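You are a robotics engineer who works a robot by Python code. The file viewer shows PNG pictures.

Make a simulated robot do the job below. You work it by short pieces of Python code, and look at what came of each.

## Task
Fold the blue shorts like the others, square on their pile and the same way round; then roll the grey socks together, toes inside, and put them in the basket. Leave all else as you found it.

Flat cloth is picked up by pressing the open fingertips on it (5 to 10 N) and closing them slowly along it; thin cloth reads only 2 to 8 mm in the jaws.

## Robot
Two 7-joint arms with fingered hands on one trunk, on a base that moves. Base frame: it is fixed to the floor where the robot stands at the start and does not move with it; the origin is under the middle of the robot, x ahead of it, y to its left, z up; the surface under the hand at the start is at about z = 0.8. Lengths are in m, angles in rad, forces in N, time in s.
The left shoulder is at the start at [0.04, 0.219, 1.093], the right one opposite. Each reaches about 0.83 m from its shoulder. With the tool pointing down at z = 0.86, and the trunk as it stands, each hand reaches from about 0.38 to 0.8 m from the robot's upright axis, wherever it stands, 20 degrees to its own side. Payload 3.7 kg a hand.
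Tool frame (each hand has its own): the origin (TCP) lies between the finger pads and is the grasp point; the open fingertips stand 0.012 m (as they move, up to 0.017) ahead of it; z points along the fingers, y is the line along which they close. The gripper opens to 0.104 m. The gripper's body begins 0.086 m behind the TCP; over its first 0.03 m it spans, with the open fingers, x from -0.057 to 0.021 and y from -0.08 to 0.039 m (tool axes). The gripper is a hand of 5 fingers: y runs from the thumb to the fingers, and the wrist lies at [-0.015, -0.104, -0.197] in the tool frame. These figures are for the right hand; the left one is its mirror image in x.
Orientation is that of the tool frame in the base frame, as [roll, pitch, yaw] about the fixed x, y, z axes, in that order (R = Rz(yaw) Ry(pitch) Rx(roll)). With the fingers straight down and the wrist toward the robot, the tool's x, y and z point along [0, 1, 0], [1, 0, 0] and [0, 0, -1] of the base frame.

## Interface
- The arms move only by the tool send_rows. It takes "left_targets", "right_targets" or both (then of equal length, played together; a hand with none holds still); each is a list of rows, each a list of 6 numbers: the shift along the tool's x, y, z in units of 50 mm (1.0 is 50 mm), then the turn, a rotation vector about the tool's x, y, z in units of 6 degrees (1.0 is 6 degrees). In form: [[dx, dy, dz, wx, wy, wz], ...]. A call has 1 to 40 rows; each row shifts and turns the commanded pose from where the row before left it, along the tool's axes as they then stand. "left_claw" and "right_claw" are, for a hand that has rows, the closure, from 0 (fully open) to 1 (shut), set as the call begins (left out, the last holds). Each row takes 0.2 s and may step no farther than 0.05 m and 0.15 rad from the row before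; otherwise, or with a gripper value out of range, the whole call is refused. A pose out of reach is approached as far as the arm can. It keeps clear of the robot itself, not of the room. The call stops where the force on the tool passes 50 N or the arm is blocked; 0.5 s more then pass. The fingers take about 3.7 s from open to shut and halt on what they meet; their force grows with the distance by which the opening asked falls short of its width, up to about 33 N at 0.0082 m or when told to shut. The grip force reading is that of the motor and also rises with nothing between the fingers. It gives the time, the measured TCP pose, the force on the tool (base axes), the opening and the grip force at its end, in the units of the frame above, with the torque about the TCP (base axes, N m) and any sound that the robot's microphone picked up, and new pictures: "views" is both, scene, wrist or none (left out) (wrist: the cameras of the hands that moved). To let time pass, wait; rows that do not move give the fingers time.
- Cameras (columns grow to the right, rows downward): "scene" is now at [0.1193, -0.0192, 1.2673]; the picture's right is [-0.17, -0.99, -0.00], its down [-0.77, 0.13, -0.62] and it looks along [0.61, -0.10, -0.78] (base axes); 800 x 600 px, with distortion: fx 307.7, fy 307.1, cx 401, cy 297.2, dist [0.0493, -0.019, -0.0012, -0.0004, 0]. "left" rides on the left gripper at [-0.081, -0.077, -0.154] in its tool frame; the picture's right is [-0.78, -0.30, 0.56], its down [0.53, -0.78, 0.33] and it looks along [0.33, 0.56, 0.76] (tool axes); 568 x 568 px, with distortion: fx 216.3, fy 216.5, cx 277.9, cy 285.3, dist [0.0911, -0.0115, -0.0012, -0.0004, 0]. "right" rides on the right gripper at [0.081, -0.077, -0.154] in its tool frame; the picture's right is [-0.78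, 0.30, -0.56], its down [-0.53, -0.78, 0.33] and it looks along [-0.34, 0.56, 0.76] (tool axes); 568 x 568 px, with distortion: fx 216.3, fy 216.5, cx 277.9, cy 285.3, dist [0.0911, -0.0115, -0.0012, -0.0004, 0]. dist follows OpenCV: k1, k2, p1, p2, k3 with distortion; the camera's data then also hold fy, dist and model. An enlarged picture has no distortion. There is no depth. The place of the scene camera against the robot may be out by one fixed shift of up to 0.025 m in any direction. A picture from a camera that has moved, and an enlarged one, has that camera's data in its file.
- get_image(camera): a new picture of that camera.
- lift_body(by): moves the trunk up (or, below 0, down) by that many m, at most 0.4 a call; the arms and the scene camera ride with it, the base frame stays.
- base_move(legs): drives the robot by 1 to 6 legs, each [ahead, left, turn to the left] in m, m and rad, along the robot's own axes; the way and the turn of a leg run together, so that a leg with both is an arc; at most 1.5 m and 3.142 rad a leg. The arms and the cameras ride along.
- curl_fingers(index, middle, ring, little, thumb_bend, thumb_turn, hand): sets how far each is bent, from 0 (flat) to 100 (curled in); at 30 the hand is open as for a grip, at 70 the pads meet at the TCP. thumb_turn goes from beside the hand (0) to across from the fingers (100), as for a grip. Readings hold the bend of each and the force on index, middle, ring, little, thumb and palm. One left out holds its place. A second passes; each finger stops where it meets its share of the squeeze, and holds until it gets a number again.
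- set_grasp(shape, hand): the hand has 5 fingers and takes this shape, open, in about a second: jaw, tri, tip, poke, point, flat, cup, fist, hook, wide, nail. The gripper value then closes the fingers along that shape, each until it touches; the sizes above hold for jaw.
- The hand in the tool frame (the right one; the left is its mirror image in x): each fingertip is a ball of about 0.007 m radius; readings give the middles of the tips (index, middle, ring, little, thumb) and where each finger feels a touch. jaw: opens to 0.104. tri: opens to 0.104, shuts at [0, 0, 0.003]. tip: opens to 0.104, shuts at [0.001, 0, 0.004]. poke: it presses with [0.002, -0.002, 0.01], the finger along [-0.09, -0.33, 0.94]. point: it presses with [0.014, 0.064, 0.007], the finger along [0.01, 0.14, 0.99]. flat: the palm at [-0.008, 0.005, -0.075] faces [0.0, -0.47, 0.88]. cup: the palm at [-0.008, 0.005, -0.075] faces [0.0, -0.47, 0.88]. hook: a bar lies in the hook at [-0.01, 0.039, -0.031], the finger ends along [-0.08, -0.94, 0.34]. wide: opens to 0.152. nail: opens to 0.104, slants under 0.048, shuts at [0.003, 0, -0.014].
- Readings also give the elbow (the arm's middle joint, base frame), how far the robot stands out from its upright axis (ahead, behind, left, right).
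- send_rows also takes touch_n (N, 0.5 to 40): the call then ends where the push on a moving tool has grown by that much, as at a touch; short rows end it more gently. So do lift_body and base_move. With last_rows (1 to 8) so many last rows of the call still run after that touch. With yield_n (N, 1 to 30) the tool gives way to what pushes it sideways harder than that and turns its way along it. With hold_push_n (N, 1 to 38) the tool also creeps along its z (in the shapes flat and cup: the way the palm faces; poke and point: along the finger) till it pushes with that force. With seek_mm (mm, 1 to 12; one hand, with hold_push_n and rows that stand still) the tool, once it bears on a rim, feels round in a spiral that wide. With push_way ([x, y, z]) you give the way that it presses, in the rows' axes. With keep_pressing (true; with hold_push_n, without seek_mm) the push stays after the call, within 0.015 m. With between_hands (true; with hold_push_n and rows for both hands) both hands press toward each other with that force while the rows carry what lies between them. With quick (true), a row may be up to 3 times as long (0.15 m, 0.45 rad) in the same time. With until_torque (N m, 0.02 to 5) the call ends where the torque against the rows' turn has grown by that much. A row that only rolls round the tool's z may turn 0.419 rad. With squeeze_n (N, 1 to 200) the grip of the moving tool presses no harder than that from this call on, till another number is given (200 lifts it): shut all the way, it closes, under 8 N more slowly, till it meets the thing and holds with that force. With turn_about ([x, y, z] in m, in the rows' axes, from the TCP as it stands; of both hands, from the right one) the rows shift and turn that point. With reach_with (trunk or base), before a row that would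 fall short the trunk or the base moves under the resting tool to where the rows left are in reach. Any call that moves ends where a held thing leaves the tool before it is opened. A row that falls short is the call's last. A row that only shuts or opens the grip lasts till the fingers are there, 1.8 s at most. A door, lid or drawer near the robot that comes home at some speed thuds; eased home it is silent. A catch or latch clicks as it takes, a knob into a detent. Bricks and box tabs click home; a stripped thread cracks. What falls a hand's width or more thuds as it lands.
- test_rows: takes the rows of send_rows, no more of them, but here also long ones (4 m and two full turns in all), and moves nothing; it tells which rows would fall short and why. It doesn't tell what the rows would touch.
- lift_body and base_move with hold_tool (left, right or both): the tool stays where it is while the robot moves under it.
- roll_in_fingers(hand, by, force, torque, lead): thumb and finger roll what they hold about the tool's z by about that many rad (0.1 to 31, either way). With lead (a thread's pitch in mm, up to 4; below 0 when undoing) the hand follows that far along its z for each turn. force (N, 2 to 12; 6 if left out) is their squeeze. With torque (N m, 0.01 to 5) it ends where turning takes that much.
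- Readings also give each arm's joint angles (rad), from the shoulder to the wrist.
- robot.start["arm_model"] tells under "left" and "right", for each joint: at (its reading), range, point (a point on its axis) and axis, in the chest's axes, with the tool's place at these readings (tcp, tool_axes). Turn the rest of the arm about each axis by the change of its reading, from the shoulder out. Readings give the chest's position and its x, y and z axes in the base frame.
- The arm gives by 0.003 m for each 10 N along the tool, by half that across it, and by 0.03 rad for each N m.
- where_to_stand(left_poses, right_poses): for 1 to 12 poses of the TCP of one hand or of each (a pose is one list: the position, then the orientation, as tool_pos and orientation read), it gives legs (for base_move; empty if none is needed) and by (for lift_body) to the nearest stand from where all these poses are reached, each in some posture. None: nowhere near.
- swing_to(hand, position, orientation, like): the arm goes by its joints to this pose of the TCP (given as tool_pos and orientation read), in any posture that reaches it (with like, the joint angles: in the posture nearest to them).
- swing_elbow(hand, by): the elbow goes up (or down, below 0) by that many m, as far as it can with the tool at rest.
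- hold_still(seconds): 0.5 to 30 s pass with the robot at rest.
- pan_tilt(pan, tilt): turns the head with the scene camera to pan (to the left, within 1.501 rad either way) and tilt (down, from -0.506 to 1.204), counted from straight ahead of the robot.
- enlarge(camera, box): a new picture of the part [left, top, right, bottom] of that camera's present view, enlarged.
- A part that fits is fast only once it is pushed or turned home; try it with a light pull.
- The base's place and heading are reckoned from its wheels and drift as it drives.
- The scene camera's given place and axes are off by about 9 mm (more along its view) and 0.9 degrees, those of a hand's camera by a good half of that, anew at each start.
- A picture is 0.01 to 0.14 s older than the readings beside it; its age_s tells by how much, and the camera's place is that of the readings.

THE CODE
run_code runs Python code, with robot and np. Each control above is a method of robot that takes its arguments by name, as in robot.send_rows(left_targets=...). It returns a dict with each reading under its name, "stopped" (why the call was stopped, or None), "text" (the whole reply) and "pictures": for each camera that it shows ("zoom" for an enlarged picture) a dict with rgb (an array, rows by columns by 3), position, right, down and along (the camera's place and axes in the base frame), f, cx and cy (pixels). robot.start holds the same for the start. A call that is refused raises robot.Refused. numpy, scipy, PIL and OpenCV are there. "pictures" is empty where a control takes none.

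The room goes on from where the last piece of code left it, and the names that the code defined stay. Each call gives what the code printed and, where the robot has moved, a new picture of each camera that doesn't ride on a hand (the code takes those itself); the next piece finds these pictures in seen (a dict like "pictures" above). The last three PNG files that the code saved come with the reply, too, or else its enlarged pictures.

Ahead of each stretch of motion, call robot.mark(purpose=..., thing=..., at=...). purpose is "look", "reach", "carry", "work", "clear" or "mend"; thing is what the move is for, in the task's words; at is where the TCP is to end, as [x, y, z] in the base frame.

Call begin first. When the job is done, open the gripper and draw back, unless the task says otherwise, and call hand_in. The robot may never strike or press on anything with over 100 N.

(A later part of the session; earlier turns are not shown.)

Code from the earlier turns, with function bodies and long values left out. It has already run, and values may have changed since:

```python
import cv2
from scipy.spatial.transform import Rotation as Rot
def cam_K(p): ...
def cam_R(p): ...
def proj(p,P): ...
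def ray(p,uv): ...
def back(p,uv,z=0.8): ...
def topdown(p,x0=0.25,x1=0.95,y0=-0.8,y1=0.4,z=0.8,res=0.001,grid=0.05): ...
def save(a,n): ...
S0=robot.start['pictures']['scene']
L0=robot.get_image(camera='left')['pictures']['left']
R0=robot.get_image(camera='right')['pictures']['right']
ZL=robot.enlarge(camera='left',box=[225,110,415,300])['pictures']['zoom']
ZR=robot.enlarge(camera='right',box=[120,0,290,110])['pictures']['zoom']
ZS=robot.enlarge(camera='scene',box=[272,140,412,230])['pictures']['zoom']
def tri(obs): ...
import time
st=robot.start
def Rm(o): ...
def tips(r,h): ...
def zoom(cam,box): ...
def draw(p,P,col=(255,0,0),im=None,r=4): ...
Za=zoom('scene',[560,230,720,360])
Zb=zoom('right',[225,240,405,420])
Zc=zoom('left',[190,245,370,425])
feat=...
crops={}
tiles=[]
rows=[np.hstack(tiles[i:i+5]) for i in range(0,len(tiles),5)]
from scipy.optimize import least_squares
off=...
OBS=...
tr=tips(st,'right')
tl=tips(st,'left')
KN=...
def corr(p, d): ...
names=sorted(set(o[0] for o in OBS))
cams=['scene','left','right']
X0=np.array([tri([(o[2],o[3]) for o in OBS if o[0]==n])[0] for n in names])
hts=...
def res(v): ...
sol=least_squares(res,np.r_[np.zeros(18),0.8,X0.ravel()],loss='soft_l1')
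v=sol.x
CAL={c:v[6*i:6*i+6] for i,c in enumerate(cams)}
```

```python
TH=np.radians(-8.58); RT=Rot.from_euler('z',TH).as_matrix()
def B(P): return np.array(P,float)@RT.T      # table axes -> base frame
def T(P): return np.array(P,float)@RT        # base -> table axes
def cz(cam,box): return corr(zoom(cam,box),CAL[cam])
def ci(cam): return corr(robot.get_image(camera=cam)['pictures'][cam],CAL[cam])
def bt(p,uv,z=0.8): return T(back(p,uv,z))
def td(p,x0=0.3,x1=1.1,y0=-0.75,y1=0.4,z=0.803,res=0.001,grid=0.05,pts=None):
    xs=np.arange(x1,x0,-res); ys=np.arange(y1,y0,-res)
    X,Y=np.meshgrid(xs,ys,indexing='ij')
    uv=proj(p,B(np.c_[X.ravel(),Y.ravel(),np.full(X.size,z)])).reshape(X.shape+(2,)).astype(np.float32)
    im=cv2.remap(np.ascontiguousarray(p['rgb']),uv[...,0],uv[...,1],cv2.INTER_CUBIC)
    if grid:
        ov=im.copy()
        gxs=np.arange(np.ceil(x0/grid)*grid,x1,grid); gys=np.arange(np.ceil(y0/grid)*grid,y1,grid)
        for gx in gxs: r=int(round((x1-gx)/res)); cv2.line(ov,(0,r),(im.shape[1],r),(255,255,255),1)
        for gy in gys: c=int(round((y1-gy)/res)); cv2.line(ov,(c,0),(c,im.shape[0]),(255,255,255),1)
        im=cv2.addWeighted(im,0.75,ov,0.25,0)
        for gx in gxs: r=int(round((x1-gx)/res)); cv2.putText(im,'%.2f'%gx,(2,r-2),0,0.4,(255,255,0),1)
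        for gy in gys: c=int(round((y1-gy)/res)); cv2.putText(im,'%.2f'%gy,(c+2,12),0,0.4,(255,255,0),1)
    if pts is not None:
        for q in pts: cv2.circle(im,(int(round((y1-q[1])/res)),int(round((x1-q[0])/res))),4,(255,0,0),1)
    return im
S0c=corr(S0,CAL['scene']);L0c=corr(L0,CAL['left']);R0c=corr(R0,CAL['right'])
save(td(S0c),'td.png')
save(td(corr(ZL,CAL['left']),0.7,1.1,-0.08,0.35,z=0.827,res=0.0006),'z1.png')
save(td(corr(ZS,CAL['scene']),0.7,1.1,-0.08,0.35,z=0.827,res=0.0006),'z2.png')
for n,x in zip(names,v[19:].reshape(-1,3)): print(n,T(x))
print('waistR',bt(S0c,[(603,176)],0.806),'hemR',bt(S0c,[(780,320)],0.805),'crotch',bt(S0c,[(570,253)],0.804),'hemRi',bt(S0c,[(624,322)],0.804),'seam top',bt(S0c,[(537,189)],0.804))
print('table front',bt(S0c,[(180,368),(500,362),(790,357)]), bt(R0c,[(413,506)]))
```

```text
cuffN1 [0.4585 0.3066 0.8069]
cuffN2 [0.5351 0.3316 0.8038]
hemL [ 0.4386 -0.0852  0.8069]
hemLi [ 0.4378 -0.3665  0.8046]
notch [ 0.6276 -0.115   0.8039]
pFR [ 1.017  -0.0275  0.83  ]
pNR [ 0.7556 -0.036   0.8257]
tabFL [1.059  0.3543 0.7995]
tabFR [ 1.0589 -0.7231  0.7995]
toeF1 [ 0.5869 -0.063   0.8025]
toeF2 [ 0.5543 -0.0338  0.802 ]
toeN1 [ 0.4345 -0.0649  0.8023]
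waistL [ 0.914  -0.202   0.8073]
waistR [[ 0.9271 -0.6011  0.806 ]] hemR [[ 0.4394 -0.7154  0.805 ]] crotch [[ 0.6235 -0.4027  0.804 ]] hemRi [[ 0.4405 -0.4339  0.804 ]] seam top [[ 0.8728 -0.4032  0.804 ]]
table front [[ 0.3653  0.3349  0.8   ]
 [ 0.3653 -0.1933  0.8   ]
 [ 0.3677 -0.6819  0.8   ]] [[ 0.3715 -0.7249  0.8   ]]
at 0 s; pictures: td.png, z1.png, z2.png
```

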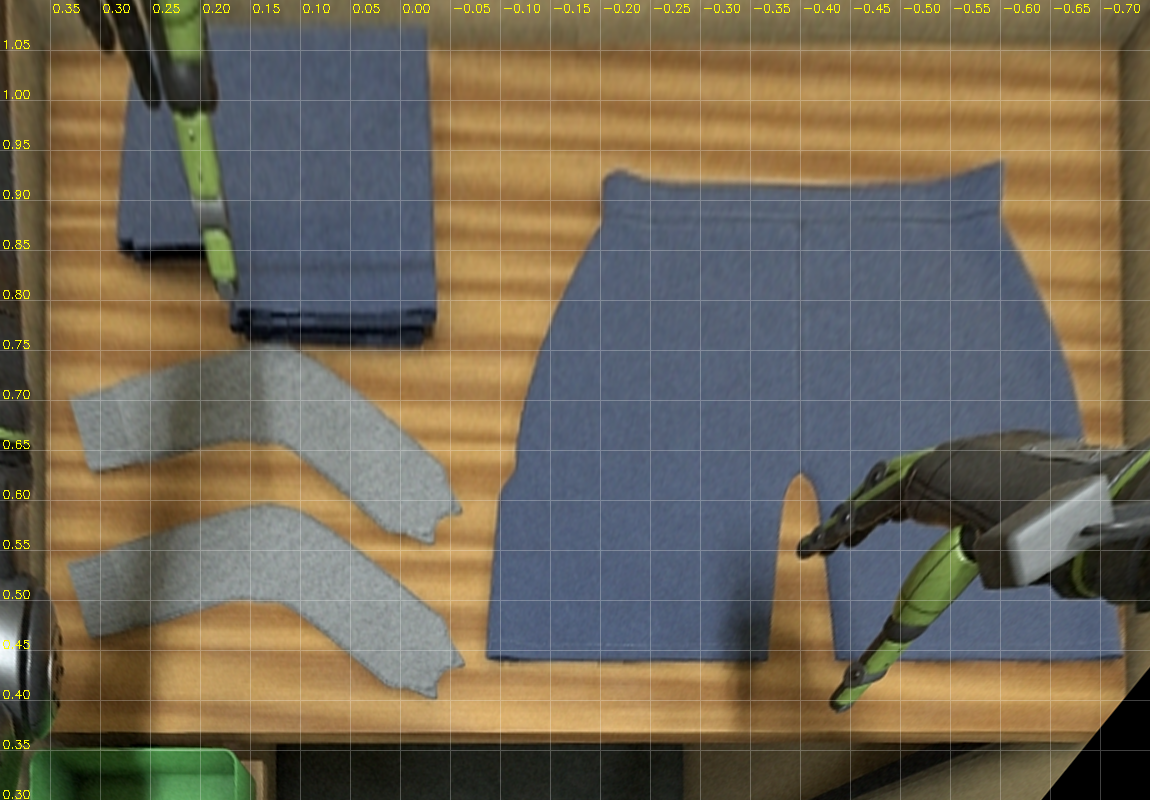

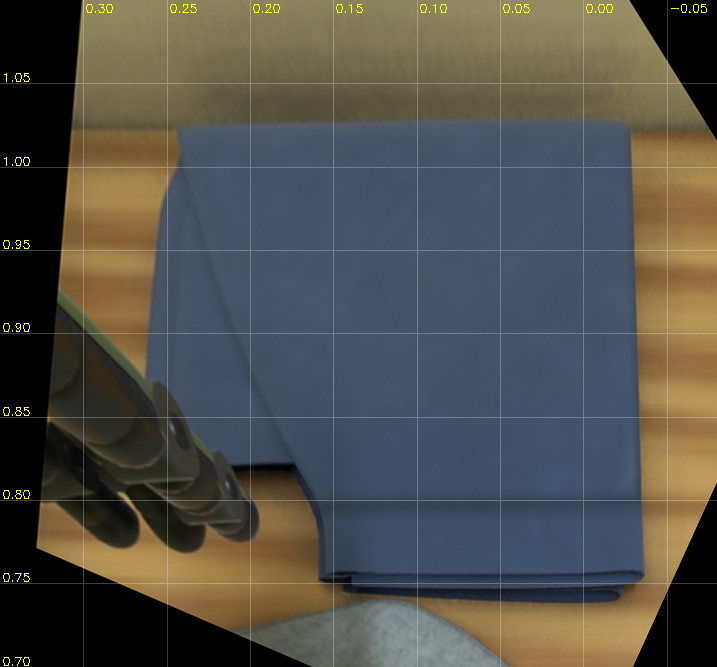

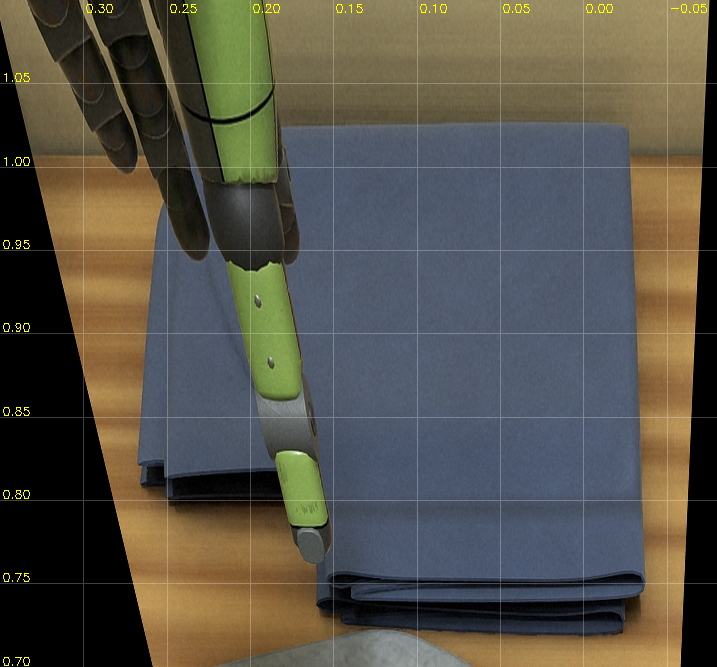

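```python
print('floor right',bt(S0c,[(557,368),(580,445),(598,478),(640,535)],0.0))
print('floor right R',bt(R0c,[(226,420),(218,450),(185,568)],0.0))
for z in (0.45,0.5,0.55,0.6,0.65,0.7): print(z,'stool',bt(S0c,[(302,380),(268,598)],z)[:,:2].ravel(),'basket',bt(S0c,[(290,376),(150,376),(245,583),(55,583)],z)[:,:2].ravel())
def bright(a,g=0.6): return (255*(a/255.)**g).astype(np.uint8)
Z1=cz('scene',[500,330,800,600]);save(bright(Z1['rgb']),'z1.png')
Z2=cz('scene',[0,330,380,600]);save(bright(Z2['rgb']),'z2.png')
Z3=cz('right',[0,280,300,568]);save(bright(Z3['rgb']),'z3.png')
```

```text
floor right [[ 0.7316 -0.7341  0.    ]
 [ 0.417  -0.7119  0.    ]
 [ 0.3088 -0.733   0.    ]
 [ 0.1478 -0.8002  0.    ]]
floor right R [[ 0.3999 -0.7167  0.    ]
 [ 0.3028 -0.7459  0.    ]
 [ 0.0208 -0.8257  0.    ]]
0.45 stool [0.4945 0.2463 0.0614 0.2293] basket [0.5073 0.282  0.5175 0.6648 0.0836 0.2788 0.0873 0.6467]
0.5 stool [0.4723 0.2303 0.0655 0.2144] basket [0.4843 0.2638 0.4939 0.6235 0.0863 0.2608 0.0898 0.6065]
0.55 stool [0.4501 0.2143 0.0695 0.1994] basket [0.4614 0.2457 0.4703 0.5822 0.089  0.2429 0.0923 0.5663]
0.6 stool [0.428  0.1983 0.0736 0.1845] basket [0.4384 0.2276 0.4468 0.5409 0.0917 0.2249 0.0948 0.526 ]
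0.65 stool [0.4058 0.1824 0.0776 0.1695] basket [0.4155 0.2094 0.4232 0.4996 0.0944 0.207  0.0972 0.4858]
0.7 stool [0.3836 0.1664 0.0817 0.1546] basket [0.3925 0.1913 0.3997 0.4582 0.0971 0.189  0.0997 0.4456]
at 0 s; pictures: z1.png, z2.png, z3.png
```

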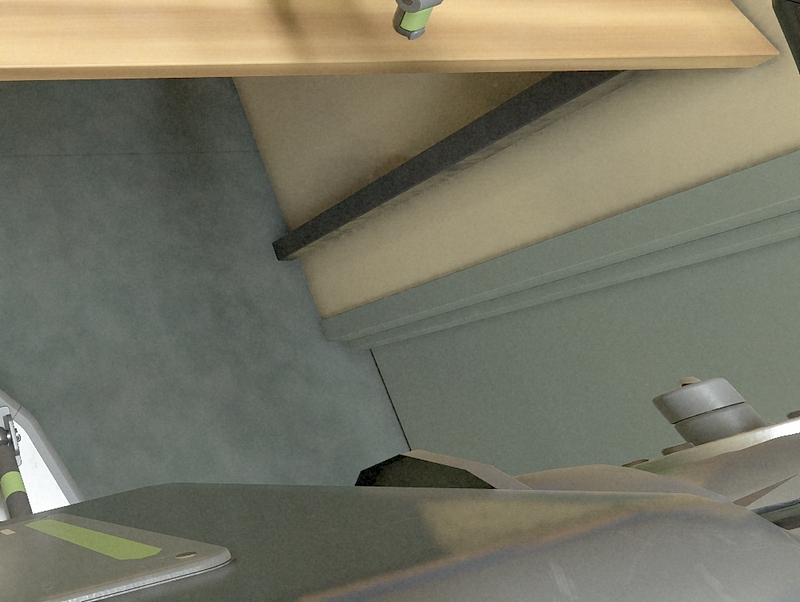

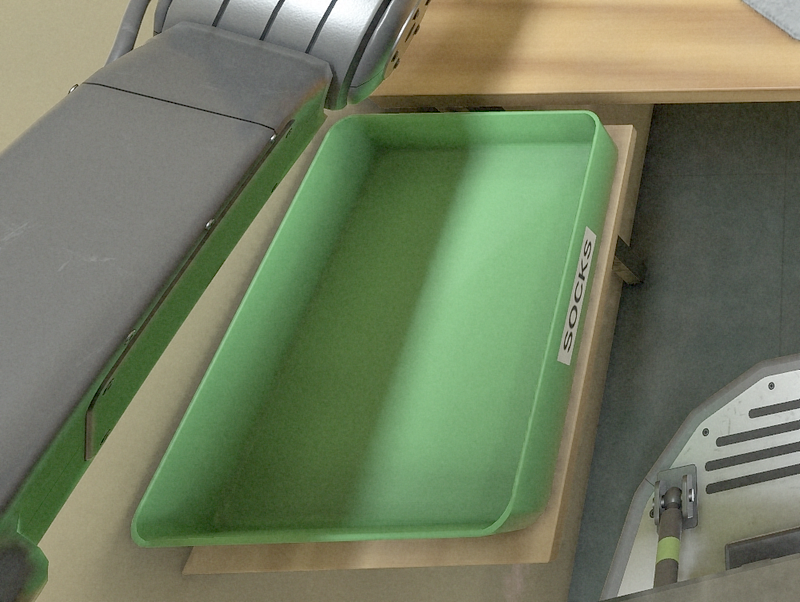

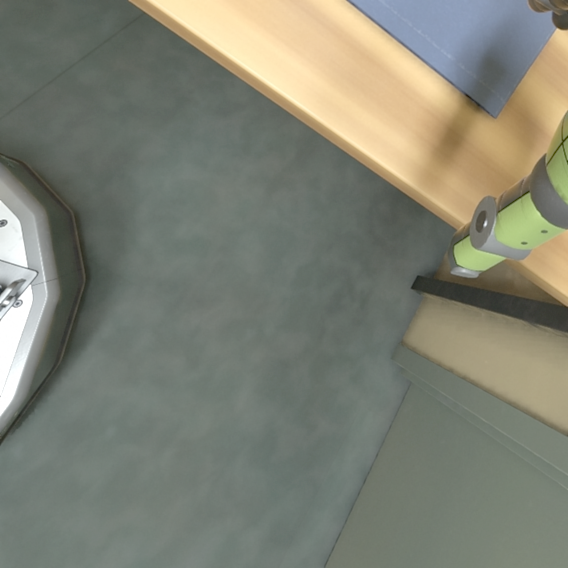

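```python
AM=st['arm_model']
def _rot(a,t):
    a=np.asarray(a,float);a=a/np.linalg.norm(a);K=np.array([[0,-a[2],a[1]],[a[2],0,-a[0]],[-a[1],a[0],0]])
    return np.eye(3)+np.sin(t)*K+(1-np.cos(t))*K@K
def fk(h,q):
    m=AM[h];R=np.eye(3);t=np.zeros(3);P=[];A=[]
    for i in range(7):
        p=np.array(m['point'][i]);a=np.array(m['axis'][i])
        P.append(R@p+t);A.append(R@a)
        Ri=_rot(a,q[i]-m['at'][i]); t=R@(p-Ri@p)+t; R=R@Ri
    return R@np.array(m['tcp'])+t, R@np.array(m['tool_axes']).T, np.array(P),np.array(A)
for h in ('left','right'):
    p,R,P,A=fk(h,AM[h]['at']); print(h,p,R,np.linalg.norm(P[3]-P[1]),np.linalg.norm(P[5]-P[3]),R.T@(P[5]-p),R.T@(P[6]-p),R.T@A[6]); print(Rm(st[h+'_orientation']))
    print(fk(h,np.zeros(7))[2])
print(bt(Z2,[(640,282)],0.0))
def ori(yaw,lean=0.,pitch=0.):
    """tool pointing down, tool y at heading yaw (deg, table axes); lean: wrist toward tool +x; pitch: fingers swing forward"""
    R0=np.array([[0,1,0],[1,0,0],[0,0,-1.]])
    return Rot.from_euler('z',yaw,degrees=True).as_matrix()@R0@Rot.from_euler('y',-lean,degrees=True).as_matrix()@Rot.from_euler('x',-pitch,degrees=True).as_matrix()
print(ori(0,20,0)@np.array([0,0,-1]),ori(0,0,20)@np.array([0,0,1]))
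def pose6(p,R): return list(map(float,B(p)))+list(map(float,Rot.from_matrix(RT@R).as_euler('xyz')))
r=robot.where_to_stand(left_poses=[pose6([0.885,-0.565,0.81],ori(-45)),pose6([0.885,-0.23,0.82],ori(-20))],right_poses=[pose6([0.47,-0.675,0.81],ori(-20)),pose6([0.47,-0.13,0.82],ori(40))]);print(r)
r=robot.where_to_stand(left_poses=[pose6([0.885,-0.565,0.81],ori(-45))],right_poses=[pose6([0.47,-0.675,0.81],ori(-20))]);print(r)
```

```text
left [ 0.6102  0.0198 -0.0984] [[ 0.0081  1.      0.0017]
 [ 1.     -0.0081  0.0024]
 [ 0.0024  0.0017 -1.    ]] 0.3177849115360891 0.2934778185825974 [ 0.015  -0.1045 -0.1972] [ 0.015  -0.0714 -0.1533] [ 0.     -0.6018 -0.7986]
[[ 0.0088  1.     -0.0015]
 [ 0.9999 -0.0088  0.007 ]
 [ 0.007  -0.0016 -1.    ]]
[[ 0.0386  0.1527  0.0004]
 [ 0.0385  0.2212  0.0002]
 [ 0.0387  0.221  -0.0948]
 [ 0.0589  0.2206 -0.3169]
 [ 0.0391  0.2204 -0.4106]
 [ 0.0394  0.22   -0.6097]
 [ 0.0395  0.2199 -0.6647]]
right [ 0.3354 -0.3783 -0.1674] [[ 0.0025  1.      0.0042]
 [ 1.     -0.0025  0.0008]
 [ 0.0008  0.0042 -1.    ]] 0.31785688603520923 0.2935381917229852 [-0.015  -0.1044 -0.1973] [-0.015  -0.0714 -0.1533] [-0.      0.6019  0.7986]
[[ 0.0018  1.      0.0016]
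 [ 1.     -0.0018  0.005 ]
 [ 0.005   0.0016 -1.    ]]
[[ 0.0386 -0.1486  0.0009]
 [ 0.0386 -0.2171  0.0011]
 [ 0.0387 -0.2172 -0.0941]
 [ 0.0589 -0.2176 -0.3161]
 [ 0.039  -0.2178 -0.4099]
 [ 0.0392 -0.2182 -0.609 ]
 [ 0.0392 -0.2182 -0.6639]]
[[0.396  0.3325 0.    ]]
[0.     0.342  0.9397] [ 0.342   0.     -0.9397]
{'stopped': None, 'text': 'legs: None\nby: None', 'legs': None, 'by': None, 'pictures': {}}
{'stopped': None, 'text': 'legs: [[0.225, -0.3, 0.0], [0.0, 0.0, -1.047]]\nby: 0.0', 'legs': [[0.225, -0.3, 0.0], [0.0, 0.0, -1.047]], 'by': 0.0, 'pictures': {}}
at 0 s; pictures: scene
```

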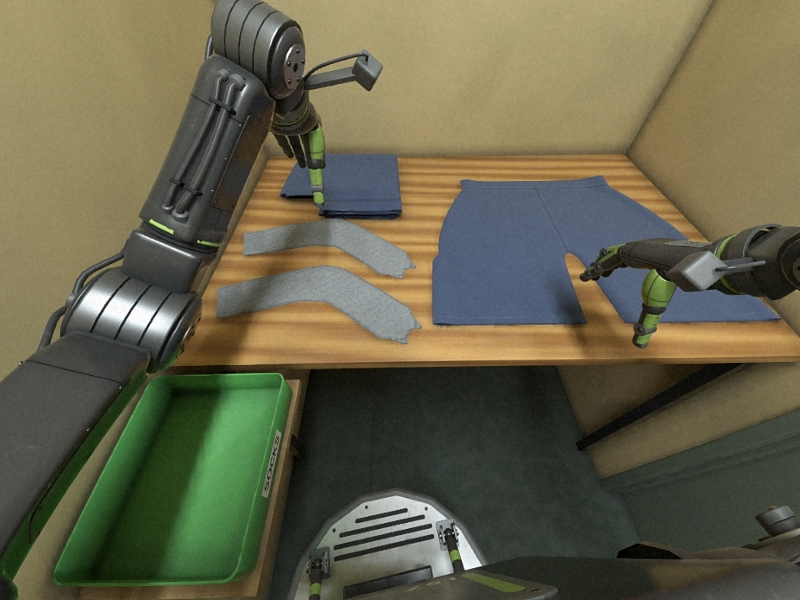

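```python
RNG=np.array(AM['left']['range'])
def ik_all(h,p,R,n=36):
    """analytic IK over the elbow swivel; p,R in chest axes. returns list of (q,elbow,wrist)"""
    sg=1 if h=='left' else -1
    p0,R0,P0,A0=ZERO[h]
    S=P0[1]; W=p+R@(R0.T@(P0[5]-p0)); d=np.linalg.norm(W-S)
    ds=DTAB[h]
    if d>ds[1].max() or d<ds[1].min(): return []
    q4=np.interp(-d,-ds[1],ds[0])
    W4=P0[3]+_rot(A0[3],q4)@(P0[5]-P0[3])
    a=(W4-S)/np.linalg.norm(W4-S); b=(W-S)/d
    ax=np.cross(a,b); Ra=_rot(ax,np.arctan2(np.linalg.norm(ax),a@b)) if np.linalg.norm(ax)>1e-9 else np.eye(3)
    out=[]
    for psi in np.linspace(0,2*np.pi,n,endpoint=False):
        Rs=_rot(b,psi)@Ra
        # Rs = rot(a0,q1) rot(a1,q2) rot(a2,q3)
        M=np.array([A0[0],A0[1],A0[2]]).round().T
        e=dec3(Rs,M)
        for q123 in e:
            if np.any(q123<RNG[:3,0]) or np.any(q123>RNG[:3,1]): continue
            Rw=(Rs@_rot(A0[3],q4)).T@R@R0.T
            for q567 in decw(Rw,np.round(A0[4]),np.round(A0[5]),np.round(A0[6])):
                if np.any(q567<RNG[4:,0]) or np.any(q567>RNG[4:,1]): continue
                out.append((np.r_[q123,q4,q567],S+Rs@(P0[3]-S),W))
    return out
def wrap(a): return (a+np.pi)%(2*np.pi)-np.pi
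def dec3(R,M):
    s=np.linalg.det(M); Q=M.T@R@M
    b=np.arcsin(np.clip(Q[0,2],-1,1)); a=np.arctan2(-Q[1,2],Q[2,2]); c=np.arctan2(-Q[0,1],Q[0,0])
    return [s*np.array([a,b,c]), s*wrap(np.array([a+np.pi,np.pi-b,c+np.pi]))]
def decw(R,a5,a6,a7):
    M=np.array([np.cross(a6,a5),a6,a5]).T; Q=M.T@R@M; s=a5@a7
    b=np.arccos(np.clip(Q[2,2],-1,1)); a=np.arctan2(Q[1,2],Q[0,2]); c=np.arctan2(Q[2,1],-Q[2,0])
    return [np.array([a,b,s*c]),np.array([wrap(a+np.pi),-b,s*wrap(c+np.pi)])]
ZERO={h:fk(h,np.zeros(7)) for h in ('left','right')}
DTAB={}
for h in ZERO:
    p0,R0,P0,A0=ZERO[h]; qs=np.linspace(0.15,RNG[3,1],200)
    DTAB[h]=(qs,np.array([np.linalg.norm(P0[3]+_rot(A0[3],q)@(P0[5]-P0[3])-P0[1]) for q in qs]))
    print(A0.round(3),DTAB[h][1][[0,5,20,-1]])
for h in ZERO:
    p,R,P,A=fk(h,AM[h]['at']); s=ik_all(h,p,R,72)
    k=min(s,key=lambda x:np.linalg.norm(x[0]-AM[h]['at'])); print(len(s),k[0],AM[h]['at'],max(np.linalg.norm(fk(h,x[0])[0]-p) for x in s))
print(AM['right']['range'])
```

```text
[[ 0.    -1.     0.002]
 [ 1.    -0.     0.001]
 [-0.001  0.002  1.   ]
 [ 0.    -1.     0.002]
 [-0.001  0.002  1.   ]
 [-0.    -1.     0.002]
 [-0.001  0.002  1.   ]] [0.6112 0.6108 0.6062 0.2277]
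[[ 0.    -1.     0.002]
 [-1.    -0.    -0.001]
 [ 0.001 -0.002 -1.   ]
 [ 0.    -1.     0.002]
 [ 0.001 -0.002 -1.   ]
 [-0.    -1.     0.002]
 [ 0.001 -0.002 -1.   ]] [0.6114 0.6109 0.6064 0.2277]
59 [ 1.2601 -0.0192 -0.6428  1.2867  0.3471 -1.7953  0.6289] [1.24913, -0.03386, -0.62204, 1.28701, 0.32289, -1.79961, 0.6147] 0.002358880139819276
106 [-0.1431  0.9863  0.6571  2.3914  1.1408 -1.7114  0.3985] [-0.17471, 1.00828, 0.66881, 2.39145, 1.14878, -1.68686, 0.41085] 0.0014789236262431203
[[-1.15192, 2.96706], [-0.40143, 2.56563], [-2.56563, 2.56563], [0.03491, 2.51327], [-2.86234, 2.86234], [-2.00713, 2.00713], [-3.00197, 3.00197]]
at 0 s; pictures: none, as the robot has not moved
```

```python
def Rz(d): return Rot.from_euler('z',d,degrees=True).as_matrix()
def to_chest(stand,p,R):
    Rb=Rz(stand[2]); return Rb.T@(np.array(p)-np.array([stand[0],stand[1],stand[3]])),Rb.T@R
def spheres(h,p,R,E,W):
    """in chest axes: centres and radii"""
    sg=1 if h=='left' else -1
    S=ZERO[h][2][1]; C=[];r=[]
    for t in (0.4,0.7,1.0): C.append(S+t*(E-S)); r.append(0.06)
    for t in (0.25,0.5,0.75,1.0): C.append(E+t*(W-E)); r.append(0.05)
    for loc,rr in (((0.015,-0.07,-0.153),0.045),((0.015,-0.03,-0.10),0.045),((0.018,0.01,-0.055),0.042),((0.015,0.02,-0.02),0.028),((-0.081,-0.077,-0.154),0.03)):
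        C.append(p+R@(np.array(loc)*[sg,1,1])); r.append(rr)
    return np.array(C),np.array(r)
def body_clear(C,r):
    q=np.abs(C-np.array([-0.01,0,-0.35]))-np.array([0.12,0.14,0.42])
    d=np.linalg.norm(np.maximum(q,0),axis=1)+np.minimum(q.max(1),0)-r
    dh=np.linalg.norm(C-np.array([0.04,0,0.2]),axis=1)-0.12-r
    return min(d[1:].min(),dh.min())
def room_clear(stand,C,r):
    Cw=C@Rz(stand[2]).T+np.array([stand[0],stand[1],stand[3]])
    dr=(Cw[:,1]+np.where(Cw[:,0]>0.2,0.735,0.78)-r).min(); dl=(0.365-Cw[:,1]-r).min(); db=(1.07-Cw[:,0]-r).min()
    dt=np.where(Cw[:9,0]+r[:9]>0.365,Cw[:9,2]-r[:9]-0.8,1).min()
    return min(dr,dl,db,dt)
def sols(h,stand,p,R,n=24):
    pc,Rc=to_chest(stand,p,R); out=[]
    for q,E,W in ik_all(h,pc,Rc,n):
        if q[5]>0: continue
        C,r=spheres(h,pc,Rc,E,W)
        out.append(dict(q=q,C=C,r=r,body=body_clear(C,r),room=room_clear(stand,C,r),lim=float(np.min(np.minimum(q-RNG[:,0],RNG[:,1]-q)[[0,1,2,4,5,6]])),E=E@Rz(stand[2]).T+np.array([stand[0],stand[1],stand[3]])))
    return out
def pair(a,b): return (np.linalg.norm(a['C'][:,None]-b['C'][None],axis=2)-a['r'][:,None]-b['r'][None]).min()
import itertools
t0=time.time()
rowsout=[]
for u,vv,hd,zc in itertools.product((0.16,0.2),(-0.2,-0.27,-0.34),(-10,-25,-40),(1.09,1.18)):
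    stand=(u,vv,hd,zc); bl=[];br=[]
    for yaw,lean in itertools.product((-90,-60,-30,0),(0,-25)):
        s=[x for x in sols('left',stand,[0.885,-0.565,0.81],ori(yaw,lean)) if x['body']>0 and x['room']>0.005 and x['lim']>0.03]
        if s: bl.append((yaw,lean,len(s),round(s[0]['q'][3],2)))
    for yaw,lean in itertools.product((-90,-60,-30,0),(0,25)):
        s=[x for x in sols('right',stand,[0.475,-0.67,0.81],ori(yaw,lean)) if x['body']>0 and x['room']>0.0 and x['lim']>0.03]
        if s: br.append((yaw,lean,len(s),round(s[0]['q'][3],2)))
    if bl and br: print(stand,'\n  L',[tuple(map(float,x)) for x in bl],'\n  R',[tuple(map(float,x)) for x in br])
print(time.time()-t0)
```

```text
(0.16, -0.27, -40, 1.09) 
  L [(-90.0, -25.0, 19.0, 0.58), (-60.0, -25.0, 19.0, 0.63), (-30.0, 0.0, 19.0, 0.37)] 
  R [(-90.0, 0.0, 1.0, 1.71), (-90.0, 25.0, 4.0, 1.27), (-60.0, 0.0, 4.0, 1.89), (-60.0, 25.0, 2.0, 1.61), (-30.0, 0.0, 4.0, 1.94), (-30.0, 25.0, 5.0, 1.88), (0.0, 25.0, 4.0, 2.01)]
(0.16, -0.34, -25, 1.09) 
  L [(-60.0, -25.0, 20.0, 0.37)] 
  R [(-30.0, 0.0, 2.0, 2.26), (-30.0, 25.0, 1.0, 2.13), (0.0, 25.0, 2.0, 2.29)]
(0.16, -0.34, -40, 1.09) 
  L [(-90.0, -25.0, 19.0, 0.96), (-60.0, 0.0, 19.0, 0.69), (-60.0, -25.0, 16.0, 1.04), (-30.0, 0.0, 19.0, 0.9), (-30.0, -25.0, 15.0, 0.79), (0.0, 0.0, 19.0, 0.79)] 
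  R [(-90.0, 0.0, 1.0, 1.76), (-90.0, 25.0, 1.0, 1.33), (-60.0, 25.0, 1.0, 1.65), (-30.0, 0.0, 1.0, 2.05), (-30.0, 25.0, 2.0, 1.92), (0.0, 25.0, 2.0, 2.09)]
(0.16, -0.34, -40, 1.18) 
  L [(-90.0, -25.0, 19.0, 0.76), (-60.0, 0.0, 19.0, 0.38), (-60.0, -25.0, 19.0, 0.85), (-30.0, 0.0, 19.0, 0.7), (-30.0, -25.0, 18.0, 0.51), (0.0, 0.0, 19.0, 0.55)] 
  R [(-90.0, 25.0, 1.0, 1.18), (-60.0, 0.0, 3.0, 1.83), (-60.0, 25.0, 2.0, 1.51), (-30.0, 0.0, 2.0, 1.92), (-30.0, 25.0, 2.0, 1.78), (0.0, 25.0, 3.0, 1.95)]
(0.2, -0.2, -40, 1.09) 
  L [(-90.0, -25.0, 19.0, 0.33)] 
  R [(-90.0, 0.0, 3.0, 1.77), (-90.0, 25.0, 5.0, 1.38), (-60.0, 0.0, 10.0, 1.92), (-60.0, 25.0, 6.0, 1.7), (-30.0, 0.0, 9.0, 1.92), (-30.0, 25.0, 9.0, 1.93), (0.0, 25.0, 9.0, 2.0)]
(0.2, -0.27, -40, 1.09) 
  L [(-90.0, -25.0, 16.0, 0.92), (-60.0, 0.0, 19.0, 0.66), (-60.0, -25.0, 13.0, 0.93), (-30.0, 0.0, 16.0, 0.81), (-30.0, -25.0, 14.0, 0.51), (0.0, 0.0, 15.0, 0.59)] 
  R [(-90.0, 25.0, 1.0, 1.49), (-60.0, 0.0, 4.0, 2.04), (-60.0, 25.0, 1.0, 1.79), (-30.0, 0.0, 4.0, 2.08), (-30.0, 25.0, 3.0, 2.03), (0.0, 25.0, 4.0, 2.14)]
(0.2, -0.27, -40, 1.18) 
  L [(-90.0, -25.0, 19.0, 0.71), (-60.0, 0.0, 19.0, 0.29), (-60.0, -25.0, 16.0, 0.72), (-30.0, 0.0, 19.0, 0.58)] 
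  R [(-90.0, 0.0, 2.0, 1.75), (-90.0, 25.0, 2.0, 1.35), (-60.0, 0.0, 5.0, 1.91), (-60.0, 25.0, 5.0, 1.65), (-30.0, 0.0, 4.0, 1.95), (-30.0, 25.0, 4.0, 1.89), (0.0, 25.0, 4.0, 2.0)]
(0.2, -0.34, -25, 1.09) 
  L [(-90.0, -25.0, 13.0, 0.75), (-60.0, 0.0, 19.0, 0.29), (-60.0, -25.0, 12.0, 0.82), (-30.0, 0.0, 13.0, 0.65), (-30.0, -25.0, 11.0, 0.35), (0.0, 0.0, 12.0, 0.41)] 
  R [(-30.0, 0.0, 2.0, 2.4), (-30.0, 25.0, 1.0, 2.28), (0.0, 25.0, 2.0, 2.43)]
(0.2, -0.34, -25, 1.18) 
  L [(-90.0, -25.0, 19.0, 0.45), (-60.0, -25.0, 12.0, 0.56), (-30.0, 0.0, 20.0, 0.24)] 
  R [(-60.0, 0.0, 3.0, 2.17), (-30.0, 0.0, 3.0, 2.24), (-30.0, 25.0, 2.0, 2.12), (0.0, 25.0, 3.0, 2.26)]
(0.2, -0.34, -40, 1.09) 
  L [(-90.0, 0.0, 18.0, 0.57), (-90.0, -25.0, 15.0, 1.2), (-60.0, 0.0, 19.0, 1.01), (-60.0, -25.0, 12.0, 1.25), (-30.0, 0.0, 14.0, 1.15), (-30.0, -25.0, 12.0, 1.04), (0.0, 0.0, 14.0, 1.05)] 
  R [(-90.0, 0.0, 1.0, 1.93), (-90.0, 25.0, 1.0, 1.54), (-60.0, 25.0, 1.0, 1.83), (-30.0, 0.0, 2.0, 2.19), (-30.0, 25.0, 1.0, 2.08), (0.0, 25.0, 2.0, 2.23)]
(0.2, -0.34, -40, 1.18) 
  L [(-90.0, -25.0, 18.0, 1.04), (-60.0, 0.0, 20.0, 0.84), (-60.0, -25.0, 14.0, 1.1), (-30.0, 0.0, 16.0, 1.0), (-30.0, -25.0, 13.0, 0.85), (0.0, 0.0, 14.0, 0.89)] 
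  R [(-90.0, 25.0, 1.0, 1.4), (-60.0, 0.0, 3.0, 1.98), (-60.0, 25.0, 1.0, 1.69), (-30.0, 0.0, 3.0, 2.06), (-30.0, 25.0, 3.0, 1.94), (0.0, 25.0, 2.0, 2.08)]
0.8950064182281494
at 0 s; pictures: none, as the robot has not moved
```

```python
def feas(stand,pl,Rl,pr,Rr,n=24,minlim=0.05):
    a=[x for x in sols('left',stand,pl,Rl,n) if x['body']>0 and x['room']>0.0 and x['lim']>minlim and x['q'][3]>0.35]
    if not a: return None
    b=[x for x in sols('right',stand,pr,Rr,n) if x['body']>0 and x['room']>0.0 and x['lim']>minlim and x['q'][3]>0.35]
    if not b: return None
    M=np.array([[pair(x,y) for y in b] for x in a])
    return M,a,b
t0=time.time()
for nm,pl,pr in (('end',[0.885,-0.235,0.82],[0.475,-0.135,0.82]),('mid',[0.885,-0.40,0.93],[0.475,-0.40,1.0])):
  print(nm)
  for u,vv,hd,zc in itertools.product((0.12,0.18),(-0.04,-0.12,-0.2,-0.27),(10,-10,-25,-40),(1.09,1.2)):
    stand=(u,vv,hd,zc); best=[]
    for yl,ll,yr,lr in itertools.product((-60,-30,0),(0,-25),(0,30,60,90),(0,)):
        f=feas(stand,pl,ori(yl,ll),pr,ori(yr,lr),12)
        if f is not None and f[0].max()>0.0: best.append((round(float(f[0].max()),3),int((f[0]>0).sum()),yl,ll,yr,lr))
    if best: print(stand,sorted(best)[::-1][:3])
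print(time.time()-t0)
```

```text
end
(0.12, -0.04, -40, 1.09) [(0.177, 50, -30, 0, 60, 0), (0.177, 30, -60, -25, 60, 0), (0.168, 40, -30, 0, 90, 0)]
(0.12, -0.04, -40, 1.2) [(0.175, 36, -60, -25, 60, 0), (0.175, 36, -60, -25, 30, 0), (0.149, 36, -60, -25, 90, 0)]
(0.12, -0.12, -25, 1.09) [(0.143, 30, -60, -25, 60, 0), (0.13, 30, -60, -25, 90, 0), (0.12, 45, -30, 0, 60, 0)]
(0.12, -0.12, -40, 1.09) [(0.163, 24, -30, 0, 90, 0), (0.16, 20, -60, -25, 90, 0), (0.149, 32, -60, 0, 90, 0)]
(0.12, -0.12, -40, 1.2) [(0.186, 28, -60, -25, 60, 0), (0.182, 40, -30, 0, 60, 0), (0.171, 32, -30, 0, 90, 0)]
(0.12, -0.2, -25, 1.09) [(0.134, 16, -60, -25, 90, 0), (0.122, 20, -30, 0, 90, 0), (0.11, 16, 0, 0, 90, 0)]
(0.12, -0.2, -25, 1.2) [(0.143, 24, -60, -25, 60, 0), (0.129, 24, -60, -25, 90, 0), (0.128, 21, -60, -25, 30, 0)]
(0.12, -0.2, -40, 1.09) [(0.1, 8, -60, -25, 60, 0), (0.098, 8, -30, 0, 60, 0), (0.096, 10, -30, -25, 60, 0)]
(0.12, -0.2, -40, 1.2) [(0.152, 14, -60, -25, 60, 0), (0.147, 12, -30, 0, 60, 0), (0.143, 14, 0, 0, 60, 0)]
(0.12, -0.27, -10, 1.09) [(0.074, 12, -60, -25, 90, 0), (0.067, 16, -60, -25, 60, 0), (0.045, 16, -30, -25, 60, 0)]
(0.12, -0.27, -25, 1.09) [(0.112, 10, -60, -25, 90, 0), (0.1, 10, -30, 0, 90, 0), (0.091, 8, 0, 0, 90, 0)]
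(0.12, -0.27, -25, 1.2) [(0.127, 12, -60, -25, 90, 0), (0.126, 12, -60, -25, 60, 0), (0.114, 14, -30, 0, 90, 0)]
(0.18, -0.04, -25, 1.09) [(0.188, 30, -30, 0, 60, 0), (0.179, 30, -60, -25, 60, 0), (0.174, 18, -30, 0, 90, 0)]
(0.18, -0.04, -25, 1.2) [(0.183, 35, -60, -25, 30, 0), (0.174, 35, -60, -25, 60, 0), (0.15, 28, -60, -25, 90, 0)]
(0.18, -0.04, -40, 1.09) [(0.212, 50, -60, 0, 60, 0), (0.212, 30, -30, 0, 60, 0), (0.21, 36, -60, 0, 90, 0)]
(0.18, -0.04, -40, 1.2) [(0.235, 40, -60, 0, 60, 0), (0.233, 36, -30, 0, 60, 0), (0.211, 40, -60, 0, 90, 0)]
(0.18, -0.12, -10, 1.09) [(0.149, 30, -60, -25, 60, 0), (0.132, 24, -60, -25, 90, 0), (0.109, 30, -60, -25, 30, 0)]
(0.18, -0.12, -25, 1.09) [(0.183, 20, -30, 0, 90, 0), (0.174, 36, -60, 0, 90, 0), (0.172, 16, -60, -25, 60, 0)]
(0.18, -0.12, -25, 1.2) [(0.206, 32, -30, 0, 60, 0), (0.187, 36, -60, 0, 60, 0), (0.186, 20, -60, -25, 60, 0)]
(0.18, -0.12, -40, 1.09) [(0.174, 24, -30, 0, 90, 0), (0.173, 28, -30, 0, 60, 0), (0.173, 16, -60, -25, 60, 0)]
(0.18, -0.12, -40, 1.2) [(0.209, 32, -60, 0, 90, 0), (0.207, 28, -30, 0, 60, 0), (0.206, 40, -60, 0, 60, 0)]
(0.18, -0.2, -10, 1.09) [(0.139, 25, -60, -25, 90, 0), (0.134, 20, -30, 0, 90, 0), (0.122, 20, -60, -25, 60, 0)]
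(0.18, -0.2, -10, 1.2) [(0.156, 20, -60, -25, 60, 0), (0.136, 32, -30, 0, 60, 0), (0.135, 20, -60, -25, 90, 0)]
(0.18, -0.2, -25, 1.09) [(0.151, 16, -60, -25, 90, 0), (0.148, 16, -30, 0, 90, 0), (0.143, 28, -60, 0, 90, 0)]
(0.18, -0.2, -25, 1.2) [(0.181, 24, -30, 0, 90, 0), (0.175, 16, -60, -25, 60, 0), (0.173, 24, -30, 0, 60, 0)]
(0.18, -0.2, -40, 1.09) [(0.131, 10, -60, -25, 90, 0), (0.13, 10, -30, 0, 90, 0), (0.128, 12, -60, 0, 90, 0)]
(0.18, -0.2, -40, 1.2) [(0.167, 12, -30, 0, 90, 0), (0.167, 10, -60, -25, 90, 0), (0.166, 12, -60, 0, 90, 0)]
(0.18, -0.27, -10, 1.09) [(0.126, 12, -60, -25, 90, 0), (0.115, 16, -30, 0, 90, 0), (0.104, 12, 0, 0, 90, 0)]
(0.18, -0.27, -10, 1.2) [(0.139, 16, -60, -25, 60, 0), (0.134, 16, -60, -25, 90, 0), (0.129, 24, -30, 0, 90, 0)]
(0.18, -0.27, -25, 1.09) [(0.115, 16, -60, -25, 90, 0), (0.111, 20, -30, 0, 90, 0), (0.105, 20, -60, 0, 90, 0)]
(0.18, -0.27, -25, 1.2) [(0.152, 10, -60, -25, 90, 0), (0.151, 12, -30, 0, 90, 0), (0.144, 8, 0, 0, 90, 0)]
mid
(0.12, -0.12, -40, 1.09) [(0.162, 36, -60, -25, 0, 0), (0.159, 36, -60, -25, 30, 0), (0.15, 27, -60, -25, 60, 0)]
(0.12, -0.2, -40, 1.09) [(0.194, 40, -30, 0, 30, 0), (0.185, 30, -30, 0, 60, 0), (0.181, 40, -60, 0, 30, 0)]
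(0.12, -0.2, -40, 1.2) [(0.199, 50, -30, 0, 30, 0), (0.192, 40, -30, 0, 60, 0), (0.188, 30, -30, 0, 90, 0)]
(0.12, -0.27, -25, 1.09) [(0.156, 8, -60, -25, 30, 0), (0.143, 7, -60, -25, 90, 0), (0.126, 16, -60, -25, 0, 0)]
(0.12, -0.27, -25, 1.2) [(0.162, 27, -60, -25, 30, 0), (0.154, 9, -60, -25, 60, 0), (0.149, 9, -60, -25, 90, 0)]
(0.12, -0.27, -40, 1.09) [(0.187, 18, -30, 0, 60, 0), (0.178, 32, -30, 0, 90, 0), (0.177, 18, -60, 0, 60, 0)]
(0.12, -0.27, -40, 1.2) [(0.2, 24, -30, 0, 60, 0), (0.197, 30, -60, 0, 60, 0), (0.196, 24, -30, 0, 90, 0)]
(0.18, -0.12, -40, 1.09) [(0.223, 36, -60, 0, 0, 0), (0.223, 32, -30, 0, 0, 0), (0.216, 27, -60, 0, 30, 0)]
(0.18, -0.12, -40, 1.2) [(0.218, 45, -30, 0, 0, 0), (0.218, 45, -60, 0, 0, 0), (0.216, 36, -60, 0, 30, 0)]
(0.18, -0.2, -25, 1.09) [(0.199, 14, -30, 0, 30, 0), (0.19, 14, -30, 0, 60, 0), (0.186, 14, -30, 0, 90, 0)]
(0.18, -0.2, -25, 1.2) [(0.205, 12, -30, 0, 30, 0), (0.197, 12, -30, 0, 60, 0), (0.193, 12, -30, 0, 90, 0)]
(0.18, -0.2, -40, 1.09) [(0.216, 30, -60, 0, 30, 0), (0.215, 21, -30, 0, 30, 0), (0.213, 30, -60, 0, 90, 0)]
(0.18, -0.2, -40, 1.2) [(0.216, 50, -60, 0, 30, 0), (0.215, 40, -30, 0, 30, 0), (0.213, 30, -60, 0, 90, 0)]
(0.18, -0.27, -10, 1.09) [(0.136, 5, -60, -25, 0, 0)]
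(0.18, -0.27, -10, 1.2) [(0.153, 5, -60, -25, 60, 0)]
(0.18, -0.27, -25, 1.09) [(0.2, 6, -30, 0, 30, 0), (0.196, 9, -60, 0, 30, 0), (0.173, 5, 0, 0, 30, 0)]
(0.18, -0.27, -25, 1.2) [(0.212, 9, -60, 0, 60, 0), (0.21, 6, -30, 0, 60, 0), (0.195, 6, -30, 0, 30, 0)]
(0.18, -0.27, -40, 1.09) [(0.202, 27, -60, 0, 30, 0), (0.199, 18, -60, 0, 60, 0), (0.198, 27, -30, 0, 30, 0)]
(0.18, -0.27, -40, 1.2) [(0.213, 24, -30, 0, 60, 0), (0.213, 8, -30, 0, 90, 0), (0.213, 8, -60, 0, 90, 0)]
3.3297109603881836
at 0 s; pictures: none, as the robot has not moved
```

```python
def arc(p0,p1,hmax,s):
    p0=np.array(p0,float);p1=np.array(p1,float); a=np.pi*s
    p=p0+(p1-p0)*(1-np.cos(a))/2; p[2]+=hmax*np.sin(a); return p
def marg(h,stand,p,R,n=24):
    S=sols(h,stand,p,R,n)
    if not S: return -1,None
    sc=[min(x['body'],x['room'] ,x['lim']*0.15,(x['q'][3]-0.3)*0.1,(2.5-x['q'][3])*0.1) for x in S]
    i=int(np.argmax(sc)); return sc[i],S[i]
def room_clear(stand,C,r):
    Cw=C@Rz(stand[2]).T+np.array([stand[0],stand[1],stand[3]])
    dr=(Cw[:,1]+np.where(Cw[:,0]>0.2,0.735,0.78)-r); dr[7:]+=0.02
    dl=(0.365-Cw[:,1]-r).min(); db=(1.07-Cw[:,0]-r).min()
    dt=np.where(Cw[:9,0]+r[:9]>0.365,Cw[:9,2]-r[:9]-0.8,1).min()
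    return min(dr.min(),dl,db,dt)
A0_,A1_=[0.885,-0.565,0.81],[0.885,-0.235,0.825]; B0_,B1_=[0.475,-0.675,0.81],[0.475,-0.135,0.825]
t0=time.time();out=[]
for u,vv,hd,zc in itertools.product((0.14,0.17,0.2),(-0.18,-0.22,-0.26,-0.3),(-35,-45,-55),(1.09,1.15,1.22)):
    stand=(u,vv,hd,zc)
    l0=max((marg('left',stand,A0_,ori(y,l))[0],y,l) for y,l in ((-15,0),(-30,0),(-45,0),(-45,-15),(-60,-20)))
    if l0[0]<0: continue
    r0=max((marg('right',stand,B0_,ori(y,l))[0],y,l) for y,l in ((-15,10),(0,15),(0,25),(20,25)))
    r1=max((marg('right',stand,B1_,ori(y,l))[0],y,l) for y,l in ((60,0),(80,0),(100,0),(80,-20),(60,-20)))
    rm=max((marg('right',stand,arc(B0_,B1_,0.2,0.7),ori(y,l))[0],y,l) for y,l in ((40,0),(60,0),(80,0)))
    out.append((round(min(l0[0],r0[0],r1[0],rm[0]),3),stand,[tuple(np.round(x,3).tolist()) for x in (l0,r0,rm,r1)]))
for o in sorted(out)[::-1][:14]: print(o)
print(time.time()-t0)
```

```text
(np.float64(0.019), (0.2, -0.26, -35, 1.09), [(0.032, -60.0, -20.0), (0.035, 0.0, 15.0), (0.037, 80.0, 0.0), (0.019, 60.0, -20.0)])
(np.float64(0.012), (0.2, -0.26, -35, 1.15), [(0.012, -60.0, -20.0), (0.04, 0.0, 25.0), (0.037, 80.0, 0.0), (0.019, 60.0, -20.0)])
(np.float64(0.01), (0.2, -0.22, -45, 1.15), [(0.03, -60.0, -20.0), (0.045, 0.0, 25.0), (0.051, 80.0, 0.0), (0.01, 60.0, -20.0)])
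(np.float64(0.01), (0.2, -0.22, -45, 1.09), [(0.045, -60.0, -20.0), (0.045, 0.0, 25.0), (0.051, 80.0, 0.0), (0.01, 60.0, -20.0)])
(0.01, (0.2, -0.3, -35, 1.22), [(0.02, -60.0, -20.0), (0.045, 0.0, 25.0), (0.014, 80.0, 0.0), (0.01, 60.0, -20.0)])
(0.009, (0.2, -0.26, -45, 1.22), [(0.036, -60.0, -20.0), (0.045, 0.0, 25.0), (0.023, 80.0, 0.0), (0.009, 60.0, 0.0)])
(0.009, (0.2, -0.3, -35, 1.15), [(0.048, -60.0, -20.0), (0.035, 0.0, 15.0), (0.014, 80.0, 0.0), (0.009, 60.0, -20.0)])
(0.009, (0.17, -0.22, -45, 1.09), [(0.016, -60.0, -20.0), (0.045, 0.0, 25.0), (0.048, 80.0, 0.0), (0.009, 60.0, -20.0)])
(np.float64(0.008), (0.2, -0.18, -55, 1.15), [(0.041, -60.0, -20.0), (0.045, 0.0, 25.0), (0.045, 80.0, 0.0), (0.008, 60.0, -20.0)])
(np.float64(0.008), (0.2, -0.18, -55, 1.09), [(0.054, -60.0, -20.0), (0.045, 0.0, 25.0), (0.046, 80.0, 0.0), (0.008, 60.0, -20.0)])
(np.float64(0.006), (0.2, -0.18, -55, 1.22), [(0.006, -60.0, -20.0), (0.045, 0.0, 25.0), (0.045, 80.0, 0.0), (0.008, 60.0, -20.0)])
(0.005, (0.2, -0.26, -45, 1.15), [(0.059, -60.0, -20.0), (0.045, 0.0, 25.0), (0.023, 80.0, 0.0), (0.005, 60.0, -20.0)])
(0.005, (0.2, -0.3, -35, 1.09), [(0.06, -60.0, -20.0), (0.029, 0.0, 15.0), (0.014, 80.0, 0.0), (0.005, 60.0, -20.0)])
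(np.float64(0.002), (0.17, -0.18, -55, 1.15), [(0.011, -60.0, -20.0), (0.045, 0.0, 25.0), (0.044, 60.0, 0.0), (0.002, 60.0, 0.0)])
2.079922914505005
at 0 s; pictures: none, as the robot has not moved
```

```python
for z in (0.02,0.1,0.2): print(z,back(Z3,[(20,165),(76,212),(88,275),(65,355),(0,445)],z)[:,:2].round(3).tolist())
print('plate',[ (z,back(Z3,[(0,195),(22,218),(34,280),(20,345),(0,400)],z)[:,:2].round(3).tolist()) for z in (0.25,0.3,0.35)])
robot.mark(purpose='look',thing='room for the base beside the blue shorts',at=list(st['right_tool_pos']))
r=robot.pan_tilt(pan=-1.1,tilt=0.95)
S1=corr(r['pictures']['scene'],CAL['scene']); print(r['text'][-400:])
```

```text
0.02 [[0.253, -0.037], [0.22, -0.143], [0.149, -0.214], [0.053, -0.257], [-0.05, -0.257]]
0.1 [[0.253, -0.057], [0.223, -0.155], [0.157, -0.221], [0.068, -0.26], [-0.027, -0.261]]
0.2 [[0.253, -0.082], [0.226, -0.169], [0.167, -0.229], [0.087, -0.264], [0.002, -0.265]]
plate [(0.25, [[0.218, -0.101], [0.204, -0.136], [0.153, -0.19], [0.095, -0.221], [0.049, -0.24]]), (0.3, [[0.221, -0.113], [0.208, -0.146], [0.159, -0.196], [0.105, -0.226], [0.062, -0.243]]), (0.35, [[0.223, -0.125], [0.211, -0.156], [0.165, -0.203], [0.115, -0.231], [0.074, -0.247]])]
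7, 0.0015]]
right_joint angles: [-0.175, 1.009, 0.667, 2.391, 1.148, -1.686, 0.412]
right_elbow: [0.028, -0.4941, 0.9339]
trunk travel left (down, up): [-0.33, 0.142]
robot x, y, heading: [0.0005, 0.0013, -0.001]
stands out: [0.69, 0.38, 0.28, 0.57]
chest position: [0.0015, -0.002, 1.0922]
chest axes: [[1.0, 0.0, -0.0013], [0.0, 1.0, 0.0019], [0.0013, -0.0019, 1.0]]
head pan, tilt: [-1.098, 0.948]
at 2 s; pictures: scene
```

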